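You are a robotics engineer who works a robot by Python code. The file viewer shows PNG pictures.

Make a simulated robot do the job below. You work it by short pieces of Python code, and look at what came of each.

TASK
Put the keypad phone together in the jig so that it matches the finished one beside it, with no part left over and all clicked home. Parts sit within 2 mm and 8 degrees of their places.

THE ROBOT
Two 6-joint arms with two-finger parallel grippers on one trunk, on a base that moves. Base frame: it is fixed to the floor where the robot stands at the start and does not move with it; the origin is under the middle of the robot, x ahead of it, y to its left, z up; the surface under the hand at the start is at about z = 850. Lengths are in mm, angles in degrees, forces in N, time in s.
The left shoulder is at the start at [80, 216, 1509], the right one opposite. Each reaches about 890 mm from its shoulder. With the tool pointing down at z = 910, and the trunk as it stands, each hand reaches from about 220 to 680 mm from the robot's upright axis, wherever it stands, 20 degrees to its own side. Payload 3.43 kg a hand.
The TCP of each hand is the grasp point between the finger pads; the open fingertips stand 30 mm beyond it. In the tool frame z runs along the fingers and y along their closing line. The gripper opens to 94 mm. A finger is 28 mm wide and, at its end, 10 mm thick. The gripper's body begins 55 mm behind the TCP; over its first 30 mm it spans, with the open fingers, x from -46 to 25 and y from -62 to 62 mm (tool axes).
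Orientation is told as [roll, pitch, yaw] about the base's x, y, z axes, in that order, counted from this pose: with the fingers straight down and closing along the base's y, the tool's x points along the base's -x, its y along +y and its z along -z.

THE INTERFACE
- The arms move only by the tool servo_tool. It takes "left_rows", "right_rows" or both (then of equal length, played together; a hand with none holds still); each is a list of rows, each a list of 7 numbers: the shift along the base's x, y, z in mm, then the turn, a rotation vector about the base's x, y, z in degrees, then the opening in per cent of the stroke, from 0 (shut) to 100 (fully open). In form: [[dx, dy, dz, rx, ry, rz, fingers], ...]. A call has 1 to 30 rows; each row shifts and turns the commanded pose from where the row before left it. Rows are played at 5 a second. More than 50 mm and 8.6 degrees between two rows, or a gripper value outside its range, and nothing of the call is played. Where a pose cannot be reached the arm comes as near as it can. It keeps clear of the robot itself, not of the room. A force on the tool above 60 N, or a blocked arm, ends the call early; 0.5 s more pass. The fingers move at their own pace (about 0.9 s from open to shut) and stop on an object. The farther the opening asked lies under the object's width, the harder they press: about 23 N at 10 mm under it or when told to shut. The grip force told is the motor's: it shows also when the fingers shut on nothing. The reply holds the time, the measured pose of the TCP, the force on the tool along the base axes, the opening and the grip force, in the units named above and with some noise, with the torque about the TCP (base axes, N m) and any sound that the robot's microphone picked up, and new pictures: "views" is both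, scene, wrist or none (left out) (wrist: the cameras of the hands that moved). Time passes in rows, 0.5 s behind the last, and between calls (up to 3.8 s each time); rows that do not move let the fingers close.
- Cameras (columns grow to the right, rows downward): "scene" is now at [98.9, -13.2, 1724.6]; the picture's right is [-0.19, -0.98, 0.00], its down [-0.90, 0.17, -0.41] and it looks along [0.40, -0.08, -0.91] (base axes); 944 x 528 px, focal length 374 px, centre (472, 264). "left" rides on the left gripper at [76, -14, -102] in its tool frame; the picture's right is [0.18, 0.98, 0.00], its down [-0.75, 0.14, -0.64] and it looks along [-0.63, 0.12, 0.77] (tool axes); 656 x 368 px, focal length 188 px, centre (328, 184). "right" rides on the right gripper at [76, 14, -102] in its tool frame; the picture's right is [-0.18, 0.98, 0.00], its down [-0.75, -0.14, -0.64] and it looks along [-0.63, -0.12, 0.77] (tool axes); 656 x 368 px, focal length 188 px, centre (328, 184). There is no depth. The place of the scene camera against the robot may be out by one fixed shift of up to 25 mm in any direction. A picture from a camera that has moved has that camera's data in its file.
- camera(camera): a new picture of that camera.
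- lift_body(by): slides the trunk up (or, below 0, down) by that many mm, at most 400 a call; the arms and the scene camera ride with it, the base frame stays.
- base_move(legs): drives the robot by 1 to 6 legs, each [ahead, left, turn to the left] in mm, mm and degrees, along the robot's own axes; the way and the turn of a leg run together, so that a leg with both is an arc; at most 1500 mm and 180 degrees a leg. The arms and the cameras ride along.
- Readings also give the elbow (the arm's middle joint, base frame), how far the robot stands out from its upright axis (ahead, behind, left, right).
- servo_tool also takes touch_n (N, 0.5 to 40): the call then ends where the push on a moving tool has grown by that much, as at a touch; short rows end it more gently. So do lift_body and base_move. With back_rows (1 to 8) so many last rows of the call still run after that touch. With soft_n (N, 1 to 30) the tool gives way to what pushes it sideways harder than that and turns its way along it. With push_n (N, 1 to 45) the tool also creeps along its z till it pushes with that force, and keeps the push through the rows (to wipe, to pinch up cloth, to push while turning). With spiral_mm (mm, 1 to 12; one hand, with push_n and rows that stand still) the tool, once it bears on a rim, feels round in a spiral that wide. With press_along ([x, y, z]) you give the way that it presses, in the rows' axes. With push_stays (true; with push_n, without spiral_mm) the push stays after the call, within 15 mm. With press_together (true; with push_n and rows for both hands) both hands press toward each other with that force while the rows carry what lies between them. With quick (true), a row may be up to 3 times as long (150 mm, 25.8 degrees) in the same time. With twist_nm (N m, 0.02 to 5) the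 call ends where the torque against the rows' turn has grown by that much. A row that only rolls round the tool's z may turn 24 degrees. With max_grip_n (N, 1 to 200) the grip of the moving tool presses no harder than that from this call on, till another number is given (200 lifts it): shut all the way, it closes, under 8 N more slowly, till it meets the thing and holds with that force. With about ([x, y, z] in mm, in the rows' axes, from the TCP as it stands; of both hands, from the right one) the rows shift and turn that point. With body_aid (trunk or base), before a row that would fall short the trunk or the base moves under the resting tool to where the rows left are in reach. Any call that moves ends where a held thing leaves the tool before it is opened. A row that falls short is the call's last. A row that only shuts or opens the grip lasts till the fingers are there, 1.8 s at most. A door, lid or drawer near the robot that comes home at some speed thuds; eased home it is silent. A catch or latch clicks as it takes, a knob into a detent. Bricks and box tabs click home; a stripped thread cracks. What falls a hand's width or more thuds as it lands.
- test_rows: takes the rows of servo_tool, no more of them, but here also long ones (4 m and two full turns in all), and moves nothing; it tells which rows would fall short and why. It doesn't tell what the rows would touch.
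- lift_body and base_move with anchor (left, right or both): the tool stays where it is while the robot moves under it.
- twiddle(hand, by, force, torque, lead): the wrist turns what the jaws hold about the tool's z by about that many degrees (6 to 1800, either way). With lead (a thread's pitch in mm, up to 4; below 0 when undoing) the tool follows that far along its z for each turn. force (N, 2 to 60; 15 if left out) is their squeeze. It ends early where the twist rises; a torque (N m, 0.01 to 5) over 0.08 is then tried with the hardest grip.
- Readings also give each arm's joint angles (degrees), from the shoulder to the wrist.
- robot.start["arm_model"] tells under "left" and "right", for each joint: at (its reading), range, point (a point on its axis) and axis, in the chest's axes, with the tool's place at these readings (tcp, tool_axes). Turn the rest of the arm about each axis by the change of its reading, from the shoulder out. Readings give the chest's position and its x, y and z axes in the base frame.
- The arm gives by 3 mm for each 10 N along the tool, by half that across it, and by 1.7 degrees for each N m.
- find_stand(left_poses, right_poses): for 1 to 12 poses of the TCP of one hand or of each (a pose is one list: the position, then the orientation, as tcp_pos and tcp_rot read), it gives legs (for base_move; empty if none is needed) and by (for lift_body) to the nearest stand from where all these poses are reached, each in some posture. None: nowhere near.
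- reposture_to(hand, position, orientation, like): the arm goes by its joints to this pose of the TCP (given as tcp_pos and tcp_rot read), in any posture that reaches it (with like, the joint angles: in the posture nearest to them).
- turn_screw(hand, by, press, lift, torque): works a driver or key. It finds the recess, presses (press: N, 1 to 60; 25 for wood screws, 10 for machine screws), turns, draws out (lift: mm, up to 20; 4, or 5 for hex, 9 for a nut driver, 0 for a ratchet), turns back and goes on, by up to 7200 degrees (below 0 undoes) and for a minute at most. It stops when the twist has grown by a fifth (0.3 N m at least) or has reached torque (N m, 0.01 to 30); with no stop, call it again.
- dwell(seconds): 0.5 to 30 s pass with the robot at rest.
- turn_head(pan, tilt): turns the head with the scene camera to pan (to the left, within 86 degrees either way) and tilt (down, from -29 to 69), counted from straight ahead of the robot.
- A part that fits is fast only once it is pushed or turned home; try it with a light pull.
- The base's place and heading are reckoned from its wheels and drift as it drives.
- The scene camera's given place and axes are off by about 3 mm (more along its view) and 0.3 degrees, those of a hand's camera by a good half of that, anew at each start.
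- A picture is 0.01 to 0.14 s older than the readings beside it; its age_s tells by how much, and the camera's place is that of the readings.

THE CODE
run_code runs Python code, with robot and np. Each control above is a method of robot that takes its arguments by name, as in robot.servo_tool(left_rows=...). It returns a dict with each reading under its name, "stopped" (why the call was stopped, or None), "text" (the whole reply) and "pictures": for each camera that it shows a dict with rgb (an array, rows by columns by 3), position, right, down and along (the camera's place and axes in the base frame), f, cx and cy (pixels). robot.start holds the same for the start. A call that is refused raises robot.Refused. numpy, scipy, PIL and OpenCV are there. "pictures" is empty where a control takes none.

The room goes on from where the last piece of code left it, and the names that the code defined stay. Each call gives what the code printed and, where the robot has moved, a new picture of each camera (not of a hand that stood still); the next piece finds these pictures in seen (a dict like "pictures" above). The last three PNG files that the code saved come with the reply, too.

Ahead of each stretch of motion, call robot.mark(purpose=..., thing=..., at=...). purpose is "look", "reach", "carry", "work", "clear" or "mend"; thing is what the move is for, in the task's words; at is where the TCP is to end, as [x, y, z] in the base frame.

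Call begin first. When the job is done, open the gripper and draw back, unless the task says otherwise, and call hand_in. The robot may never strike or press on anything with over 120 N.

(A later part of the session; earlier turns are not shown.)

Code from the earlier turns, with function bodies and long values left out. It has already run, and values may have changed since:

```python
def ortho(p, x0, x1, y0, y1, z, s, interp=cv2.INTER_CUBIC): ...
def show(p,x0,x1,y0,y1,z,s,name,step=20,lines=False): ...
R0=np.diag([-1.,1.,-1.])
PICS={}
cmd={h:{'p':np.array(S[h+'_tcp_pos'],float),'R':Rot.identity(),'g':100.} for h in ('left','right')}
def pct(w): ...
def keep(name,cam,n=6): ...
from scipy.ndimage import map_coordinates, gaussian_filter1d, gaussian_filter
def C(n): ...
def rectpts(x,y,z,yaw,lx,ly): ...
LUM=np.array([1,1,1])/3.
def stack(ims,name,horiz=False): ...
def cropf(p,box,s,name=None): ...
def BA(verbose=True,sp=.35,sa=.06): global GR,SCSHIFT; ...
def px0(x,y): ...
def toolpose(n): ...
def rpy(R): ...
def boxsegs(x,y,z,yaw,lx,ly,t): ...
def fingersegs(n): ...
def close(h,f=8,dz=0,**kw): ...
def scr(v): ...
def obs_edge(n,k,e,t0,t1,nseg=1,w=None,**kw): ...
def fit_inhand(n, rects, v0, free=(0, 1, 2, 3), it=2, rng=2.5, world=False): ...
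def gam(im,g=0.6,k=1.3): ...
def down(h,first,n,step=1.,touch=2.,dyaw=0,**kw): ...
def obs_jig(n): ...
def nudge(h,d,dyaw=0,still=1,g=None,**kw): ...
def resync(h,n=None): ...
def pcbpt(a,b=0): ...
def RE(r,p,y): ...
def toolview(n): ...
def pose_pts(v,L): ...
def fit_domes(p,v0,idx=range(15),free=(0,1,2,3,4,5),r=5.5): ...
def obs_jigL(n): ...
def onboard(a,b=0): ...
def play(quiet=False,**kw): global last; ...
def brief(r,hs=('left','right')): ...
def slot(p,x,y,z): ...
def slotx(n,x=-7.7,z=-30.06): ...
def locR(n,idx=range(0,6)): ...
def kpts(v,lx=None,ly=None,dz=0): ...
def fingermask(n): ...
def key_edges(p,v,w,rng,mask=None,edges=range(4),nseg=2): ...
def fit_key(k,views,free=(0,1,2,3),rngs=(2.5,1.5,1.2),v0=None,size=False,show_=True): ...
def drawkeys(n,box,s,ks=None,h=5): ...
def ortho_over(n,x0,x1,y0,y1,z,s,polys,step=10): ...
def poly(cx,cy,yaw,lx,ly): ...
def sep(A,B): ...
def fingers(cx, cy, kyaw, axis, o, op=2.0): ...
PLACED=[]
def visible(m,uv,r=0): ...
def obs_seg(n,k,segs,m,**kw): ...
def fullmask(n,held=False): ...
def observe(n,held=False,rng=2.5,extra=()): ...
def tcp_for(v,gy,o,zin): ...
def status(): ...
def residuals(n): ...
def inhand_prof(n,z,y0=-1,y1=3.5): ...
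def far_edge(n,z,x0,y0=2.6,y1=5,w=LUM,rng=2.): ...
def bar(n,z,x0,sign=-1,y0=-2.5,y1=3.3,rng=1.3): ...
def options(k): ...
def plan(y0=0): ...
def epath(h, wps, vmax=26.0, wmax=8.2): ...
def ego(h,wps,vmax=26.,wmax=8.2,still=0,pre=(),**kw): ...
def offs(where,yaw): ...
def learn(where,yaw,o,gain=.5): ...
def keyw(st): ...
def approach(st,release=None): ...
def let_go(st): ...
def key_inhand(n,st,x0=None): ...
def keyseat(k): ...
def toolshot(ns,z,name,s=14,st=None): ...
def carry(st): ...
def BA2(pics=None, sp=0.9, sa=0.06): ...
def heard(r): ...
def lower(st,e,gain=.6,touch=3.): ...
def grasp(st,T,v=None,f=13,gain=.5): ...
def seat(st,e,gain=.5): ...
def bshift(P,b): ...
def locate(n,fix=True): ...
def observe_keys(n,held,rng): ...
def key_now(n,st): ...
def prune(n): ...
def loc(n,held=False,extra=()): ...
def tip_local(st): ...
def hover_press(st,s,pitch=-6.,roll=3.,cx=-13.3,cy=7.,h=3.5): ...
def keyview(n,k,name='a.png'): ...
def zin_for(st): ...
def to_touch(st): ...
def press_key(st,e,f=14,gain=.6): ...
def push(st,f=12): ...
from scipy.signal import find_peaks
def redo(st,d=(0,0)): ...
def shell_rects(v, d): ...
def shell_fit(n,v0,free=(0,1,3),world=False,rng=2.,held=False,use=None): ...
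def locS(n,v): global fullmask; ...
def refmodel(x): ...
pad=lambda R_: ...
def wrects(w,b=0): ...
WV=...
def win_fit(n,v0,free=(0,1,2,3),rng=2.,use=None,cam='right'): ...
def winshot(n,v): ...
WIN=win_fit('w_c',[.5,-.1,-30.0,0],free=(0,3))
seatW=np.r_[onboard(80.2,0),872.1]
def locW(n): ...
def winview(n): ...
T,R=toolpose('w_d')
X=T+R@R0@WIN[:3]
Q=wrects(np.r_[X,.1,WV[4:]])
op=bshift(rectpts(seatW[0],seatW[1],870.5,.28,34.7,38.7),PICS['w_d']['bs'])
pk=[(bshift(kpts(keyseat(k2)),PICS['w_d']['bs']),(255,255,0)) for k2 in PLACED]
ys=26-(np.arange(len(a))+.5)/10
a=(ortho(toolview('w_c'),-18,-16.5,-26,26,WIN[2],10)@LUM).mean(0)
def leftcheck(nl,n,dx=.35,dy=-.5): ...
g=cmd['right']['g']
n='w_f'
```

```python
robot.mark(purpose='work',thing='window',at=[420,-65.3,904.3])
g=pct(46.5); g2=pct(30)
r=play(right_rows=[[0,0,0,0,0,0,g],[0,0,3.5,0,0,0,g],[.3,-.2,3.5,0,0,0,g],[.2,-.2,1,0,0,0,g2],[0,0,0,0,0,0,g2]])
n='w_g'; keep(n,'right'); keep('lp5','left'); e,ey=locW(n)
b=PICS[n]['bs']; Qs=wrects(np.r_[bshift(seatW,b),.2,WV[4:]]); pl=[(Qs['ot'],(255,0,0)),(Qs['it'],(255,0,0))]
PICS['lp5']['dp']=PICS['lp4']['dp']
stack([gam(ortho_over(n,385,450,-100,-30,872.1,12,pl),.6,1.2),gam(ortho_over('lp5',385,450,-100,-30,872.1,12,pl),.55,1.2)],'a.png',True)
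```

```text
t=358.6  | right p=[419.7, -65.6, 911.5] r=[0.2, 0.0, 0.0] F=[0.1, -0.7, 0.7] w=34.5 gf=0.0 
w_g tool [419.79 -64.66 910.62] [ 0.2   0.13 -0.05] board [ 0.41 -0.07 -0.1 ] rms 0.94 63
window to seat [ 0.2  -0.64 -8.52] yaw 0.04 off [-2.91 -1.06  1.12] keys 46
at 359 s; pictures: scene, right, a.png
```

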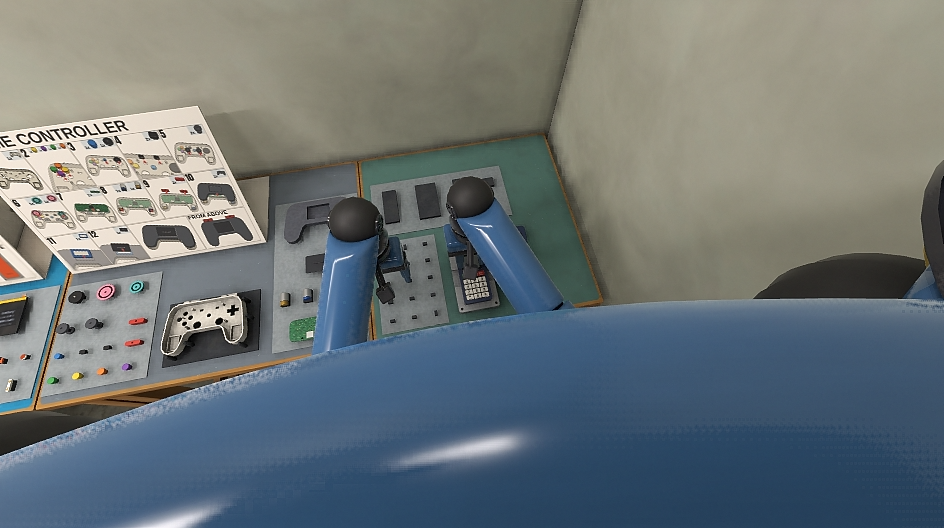

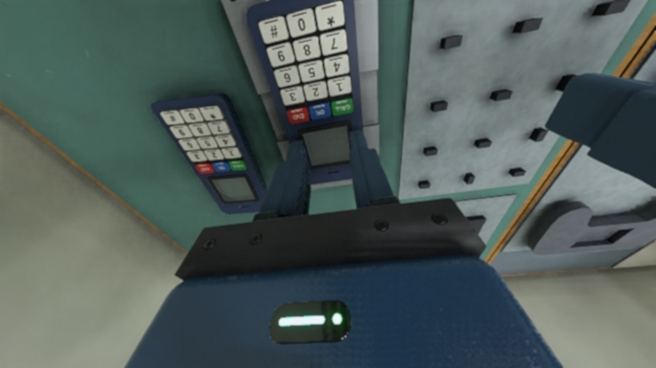

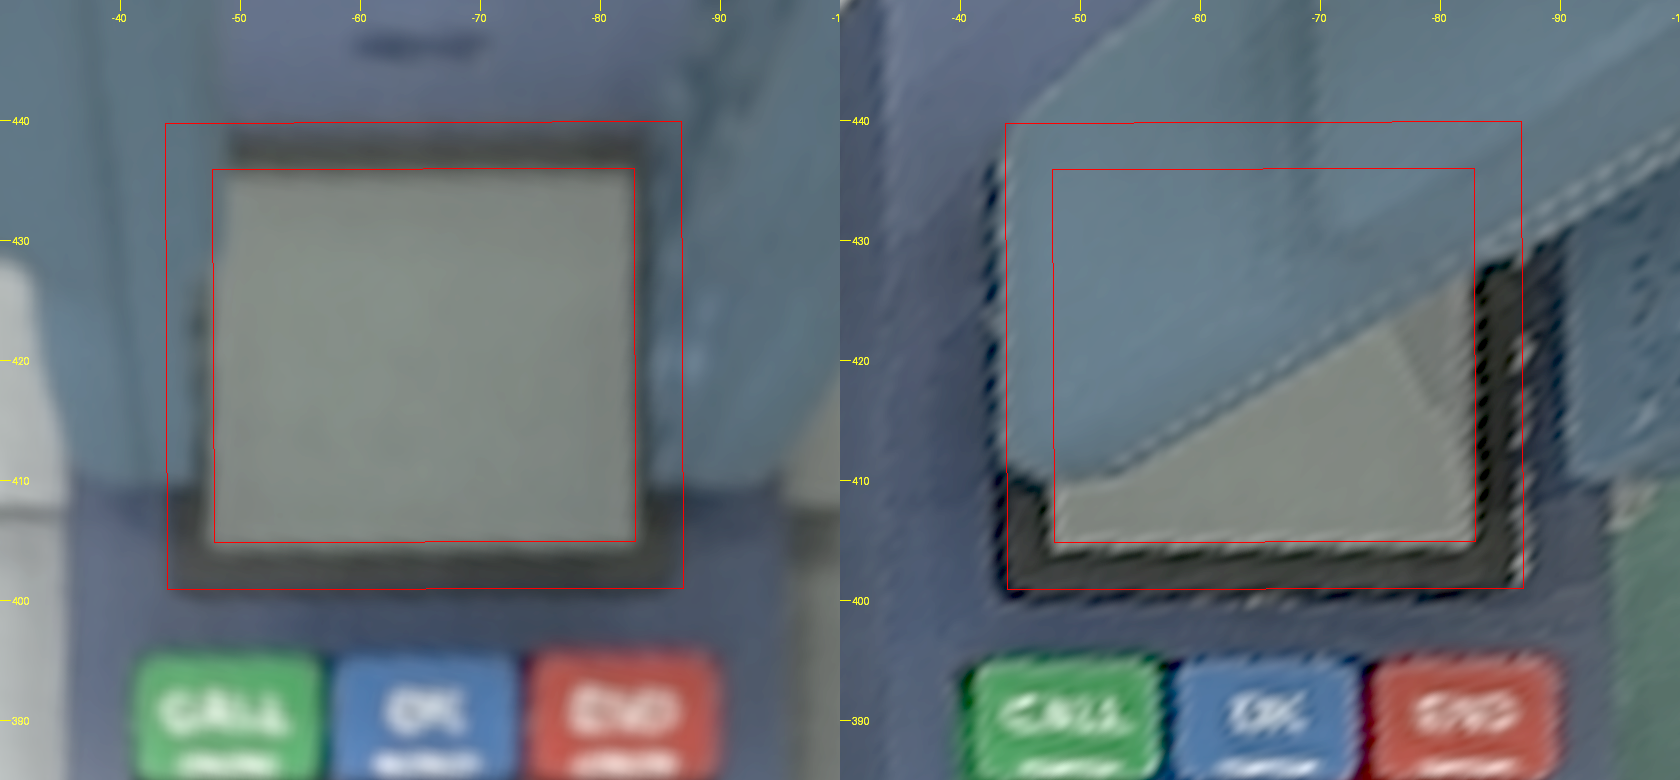

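```python
g=cmd['right']['g']
r=play(right_rows=[[0,-.2,-2.2,0,0,0,g],[0,0,-1.6,0,0,0,g]]+[[0,0,-1,0,0,0,g]]*13,touch_n=14)
n='w_h'; keep(n,'right'); e,ey=locW(n); print(heard(r))
```

```text
t=361.6 stopped in row 13 (right hand): the force on the tool changed by as mu | right p=[421.6, -63.8, 905.2] r=[0.1, 0.0, 0.0] F=[1.6, 0.6, 1.8] w=30.3 gf=0.0 HEARD: SNAP
w_h tool [421.39 -64.58 903.56] [ 0.14  0.21 -0.01] board [ 0.56  0.04 -0.04] rms 0.96 55
window to seat [-1.2  -0.55 -1.46] yaw 0.06 off [-1.31 -0.78 -1.64] keys 44
True
at 362 s; pictures: scene, right
```

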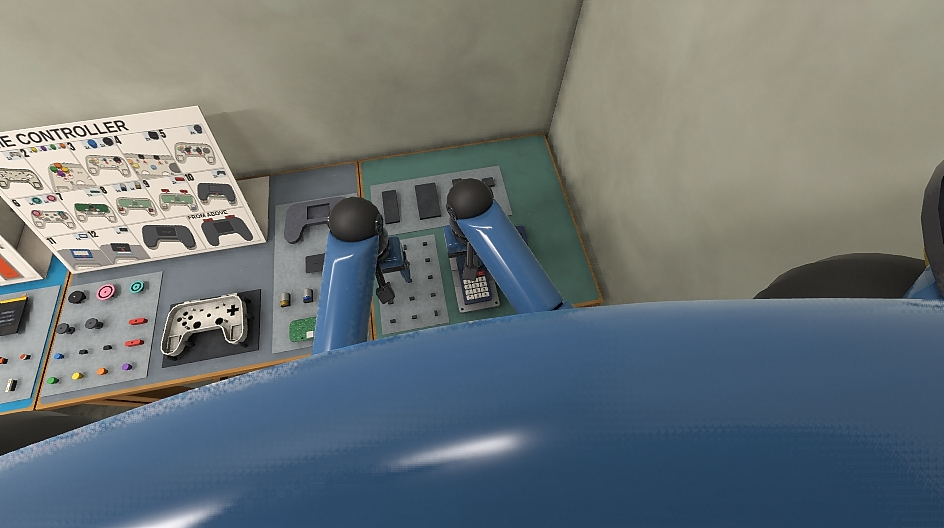

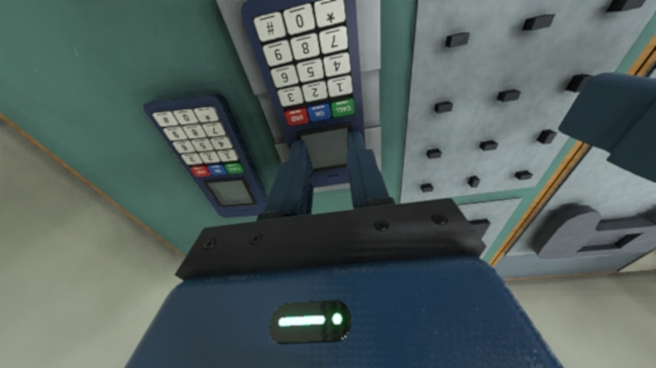

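```python
p=cmd['right']['p'].copy(); robot.mark(purpose='clear',thing='window',at=[430,-265,1000])
r=ego('right',[([p[0],p[1],930],None,None),([430,-265,1000],None,80)],vmax=30,still=1)
keep('f_r','right'); keep('f_l','left'); keep('f_s','scene'); PICS['f_l']['dp']=PICS['lp4']['dp']
stack([gam(show(C('f_l'),315,470,-110,-20,871.5,6,None,10),.6,1.2),gam(show(C('f_l'),353,508,-217,-127,862,6,None,10),.6,1.2),gam(show(C('f_r'),315,510,-215,-20,866,4.5,None,20),.6,1.2)],'a.png',True)
gam(cropf(PICS['f_s'],(355,160,560,345),6),.8,1.1).save('b.png')
```

```text
t=363.3  | right p=[425.4, -161.2, 960.2] r=[0.3, -0.1, 0.1] F=[-0.2, -0.3, -0.6] w=79.4 gf=0.1 RIGHT HAND OUT OF REACH, APPROACHED AS FAR AS THE ARM CAN: ROW 6 (ROW 6: JOINT 5 AT ITS END (1 IS AT THE SHOULDER); SHORT BY 20.0 MM AND 0.0 DEGREES)
at 363 s; pictures: scene, right, a.png, b.png
```

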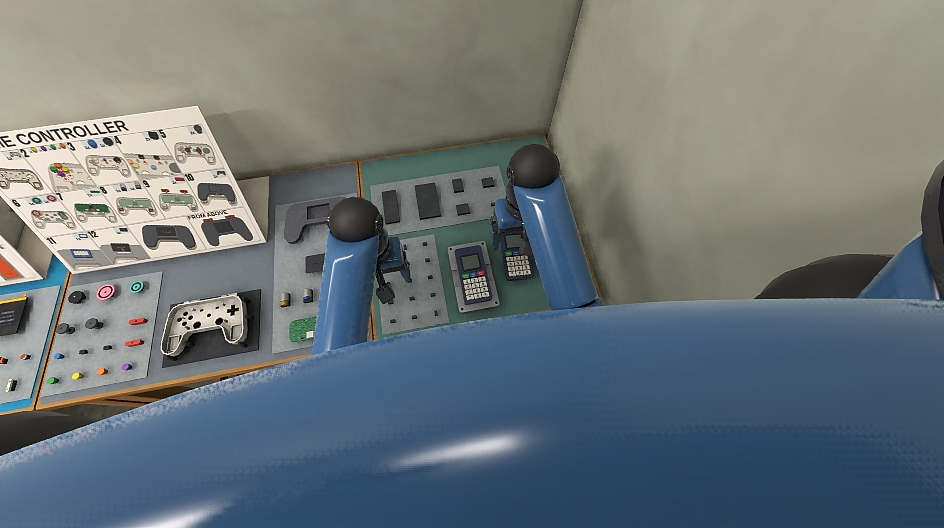

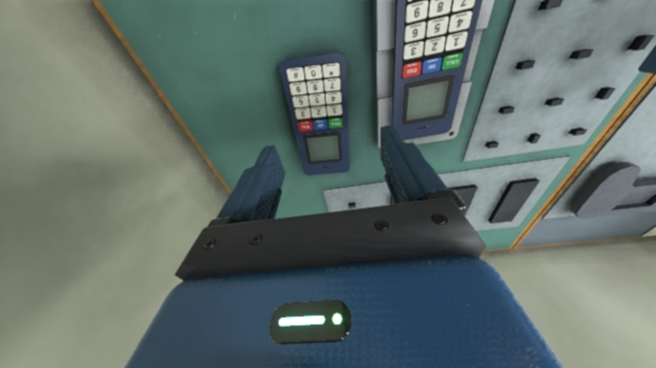

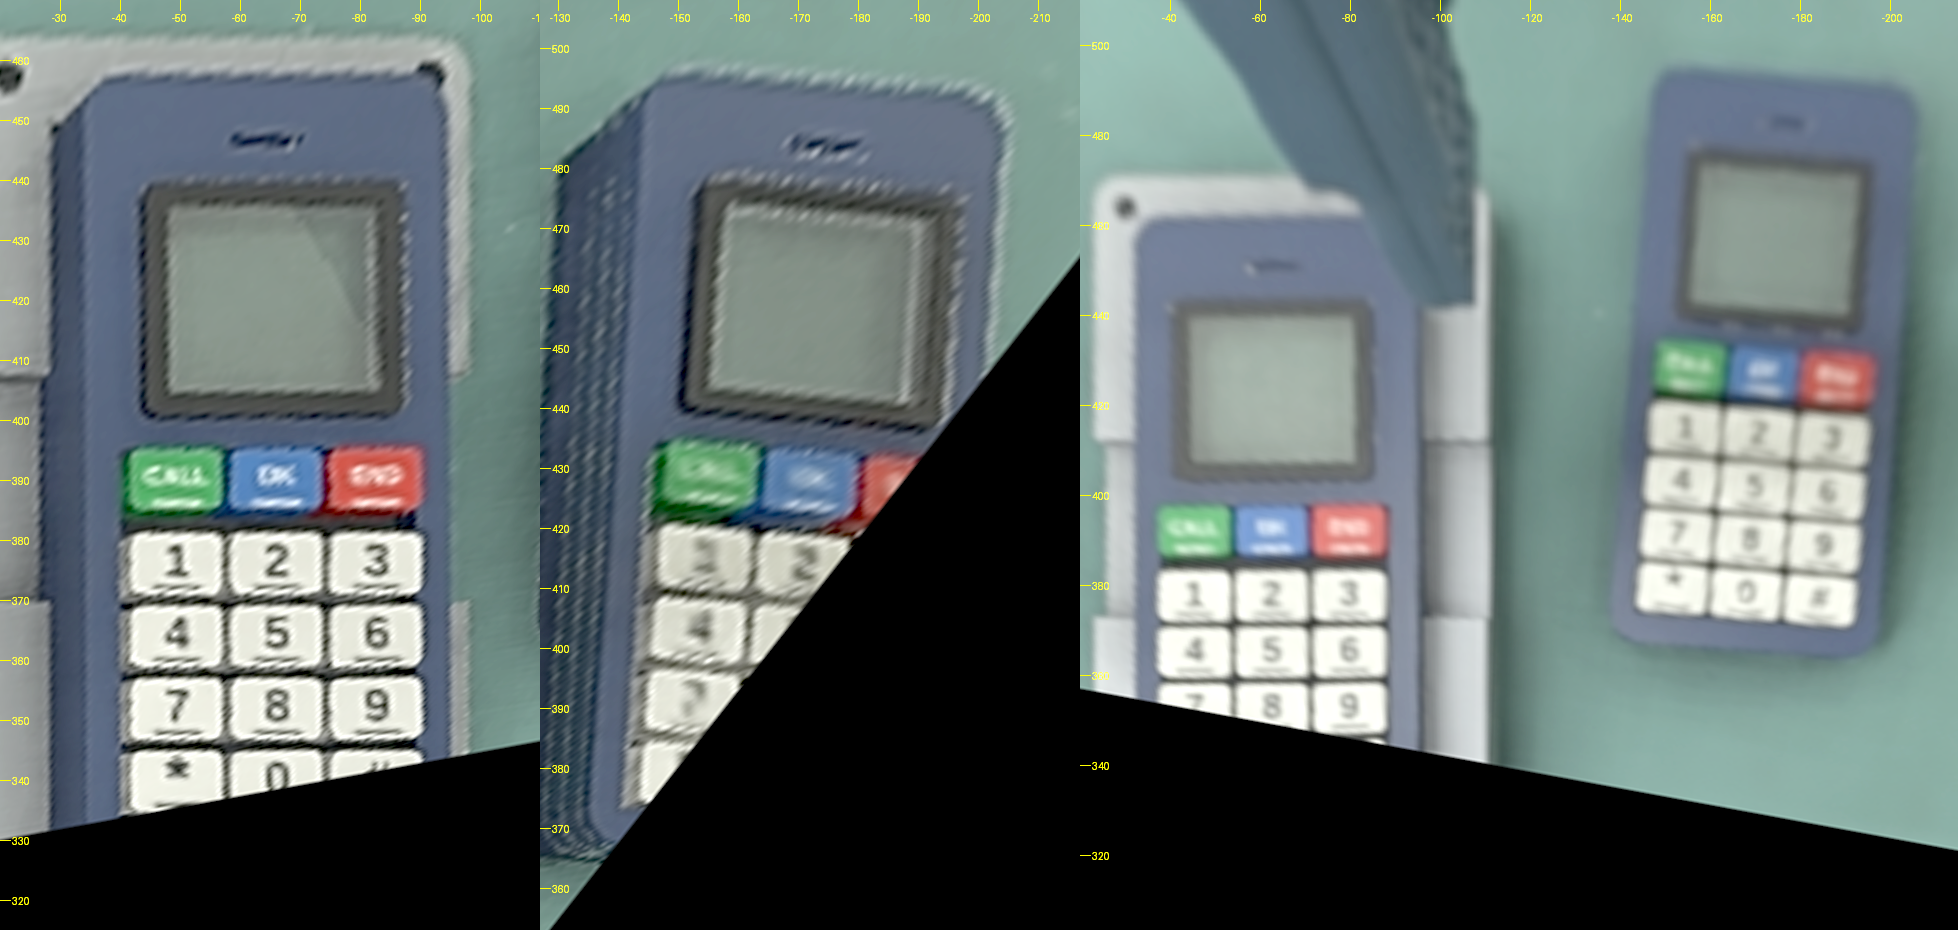

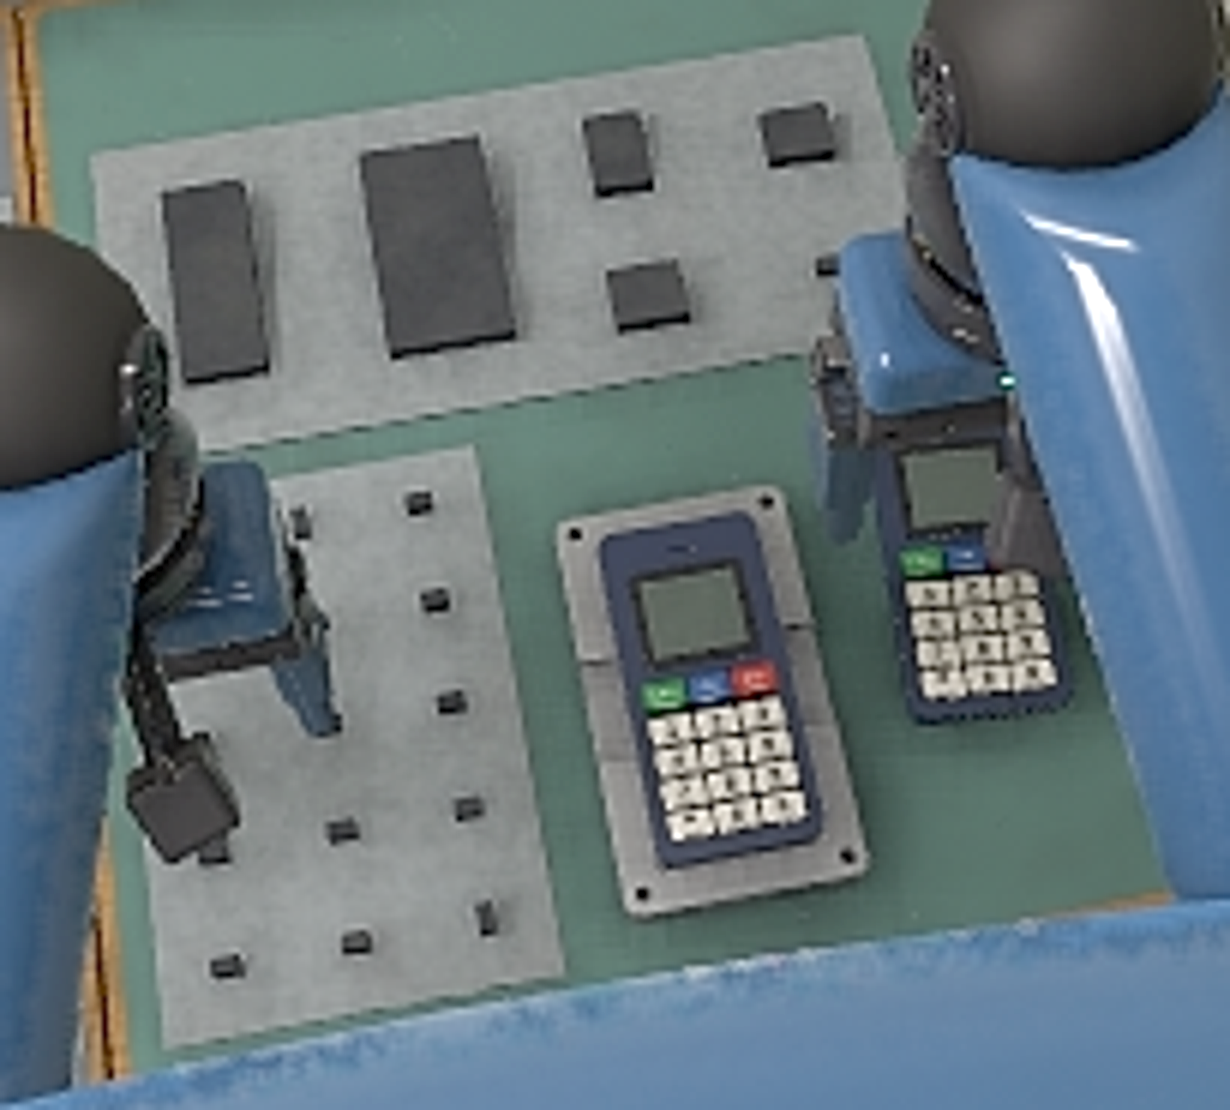

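```python
robot.mark(purpose='clear',thing='keypad phone',at=[425,-161,1040])
r=robot.lift_body(by=80); print(r['text'])
keep('g_l','left'); keep('g_r','right'); keep('g_s','scene')
stack([gam(show(C('g_l'),295,530,-10,160,852,4,None,20),.7,1.1),gam(show(C('g_r'),315,510,-215,-20,866,4.5,None,20),.6,1.2)],'a.png',True)
```

```text
t: 364.8
left_tcp_pos: [398.7, 112.3, 1013.7]
left_tcp_rot: [0.0, -0.2, 0.2]
left_force: [0.6, 0.9, -0.8]
left_wrist_torque: [-0.01, -0.01, 0.01]
left_gripper_width: 69.4
left_finger_force: 0.1
left_joint angles: [-17.9, -1.8, 0.0, 113.1, 0.0, -111.1, 18.0]
left_elbow: [103.0, 209.8, 1139.9]
right_tcp_pos: [424.3, -162.6, 1038.6]
right_tcp_rot: [0.2, -0.2, 0.1]
right_force: [0.4, -0.3, -0.7]
right_wrist_torque: [0.0, 0.02, -0.02]
right_gripper_width: 79.4
right_finger_force: 0.1
right_joint angles: [-8.7, 1.3, 0.0, 114.3, 0.2, -115.4, 8.8]
right_elbow: [124.4, -207.4, 1138.5]
trunk travel left (down, up): [-835.0, 5.0]
robot x, y, heading: [-3.7, -2.1, 0.2]
stands out: [470.0, 332.0, 304.0, 305.0]
chest position: [0.5, -0.3, 1501.6]
chest axes: [[1.0, 0.0, -0.0001], [0.0, 1.0, 0.0], [0.0001, 0.0, 1.0]]
head pan, tilt: [-10.9, 66.0]
at 365 s; pictures: scene, right, left, a.png
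```

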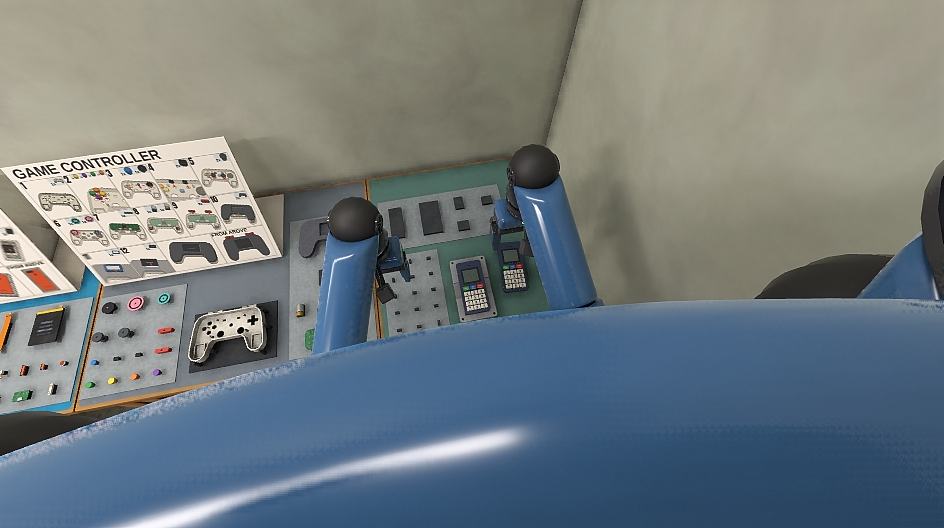

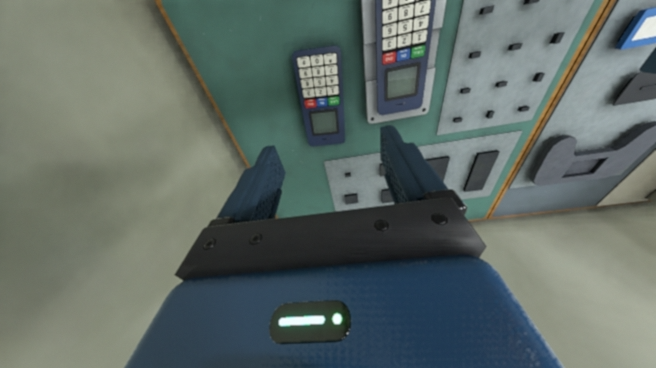

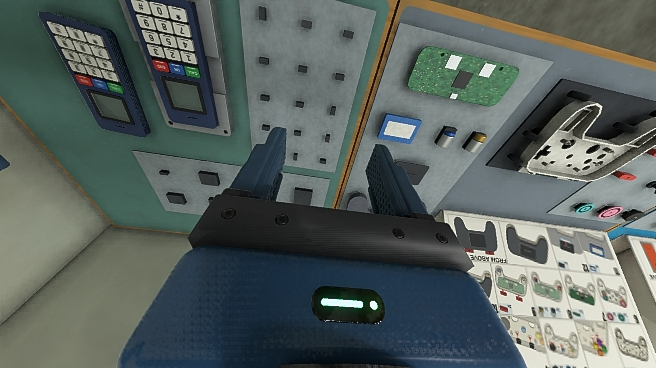

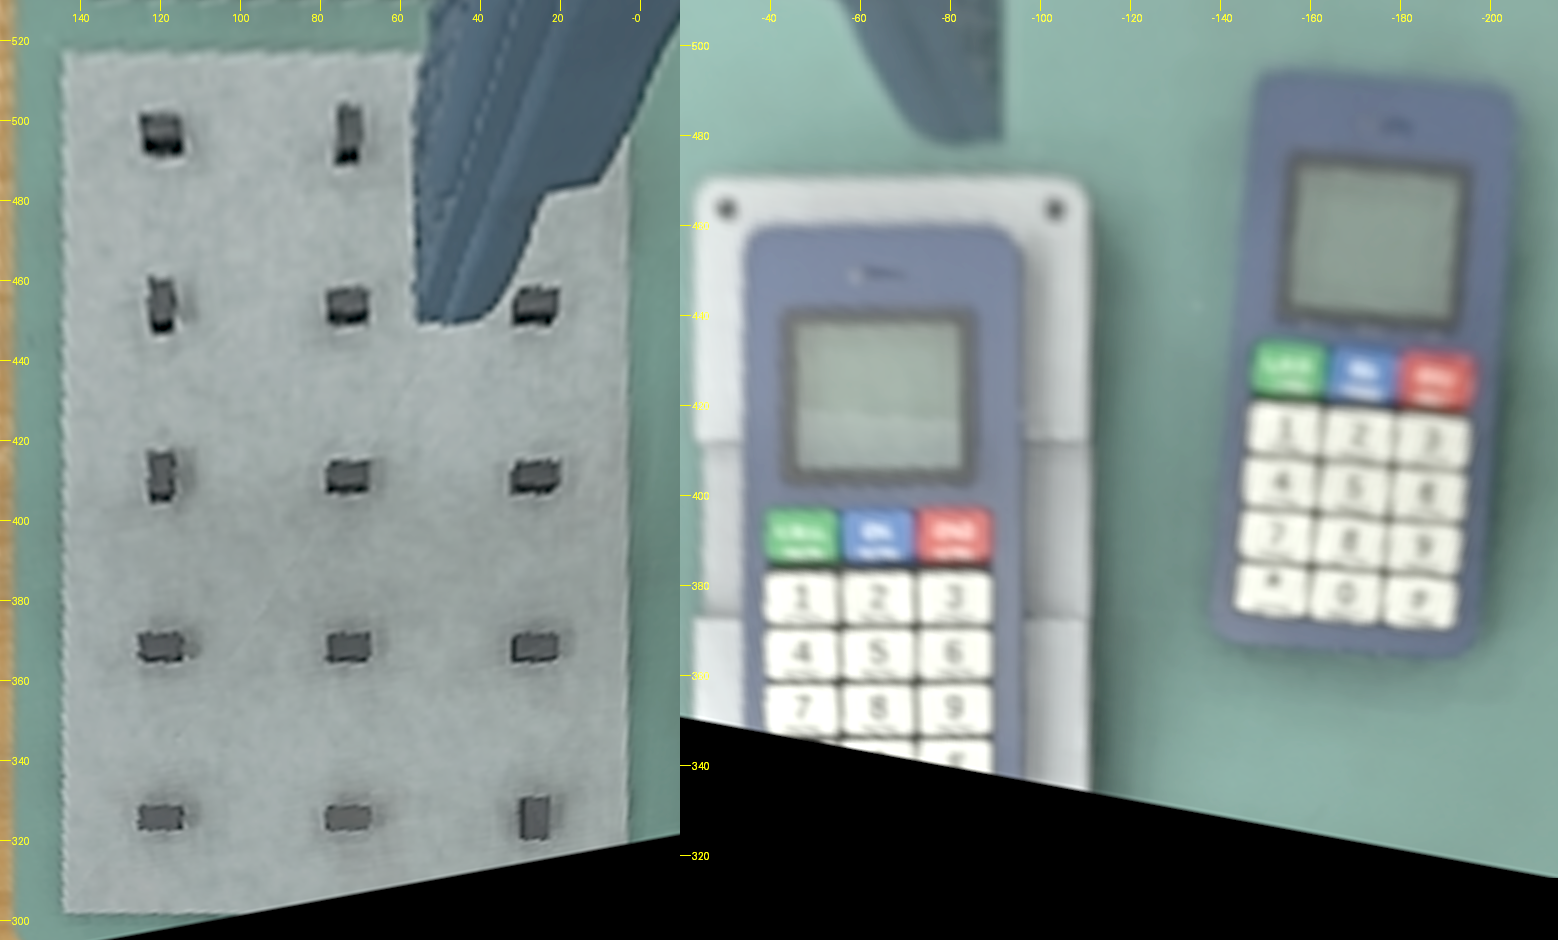

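Request:
hand_in()

```text
Handed in.
```

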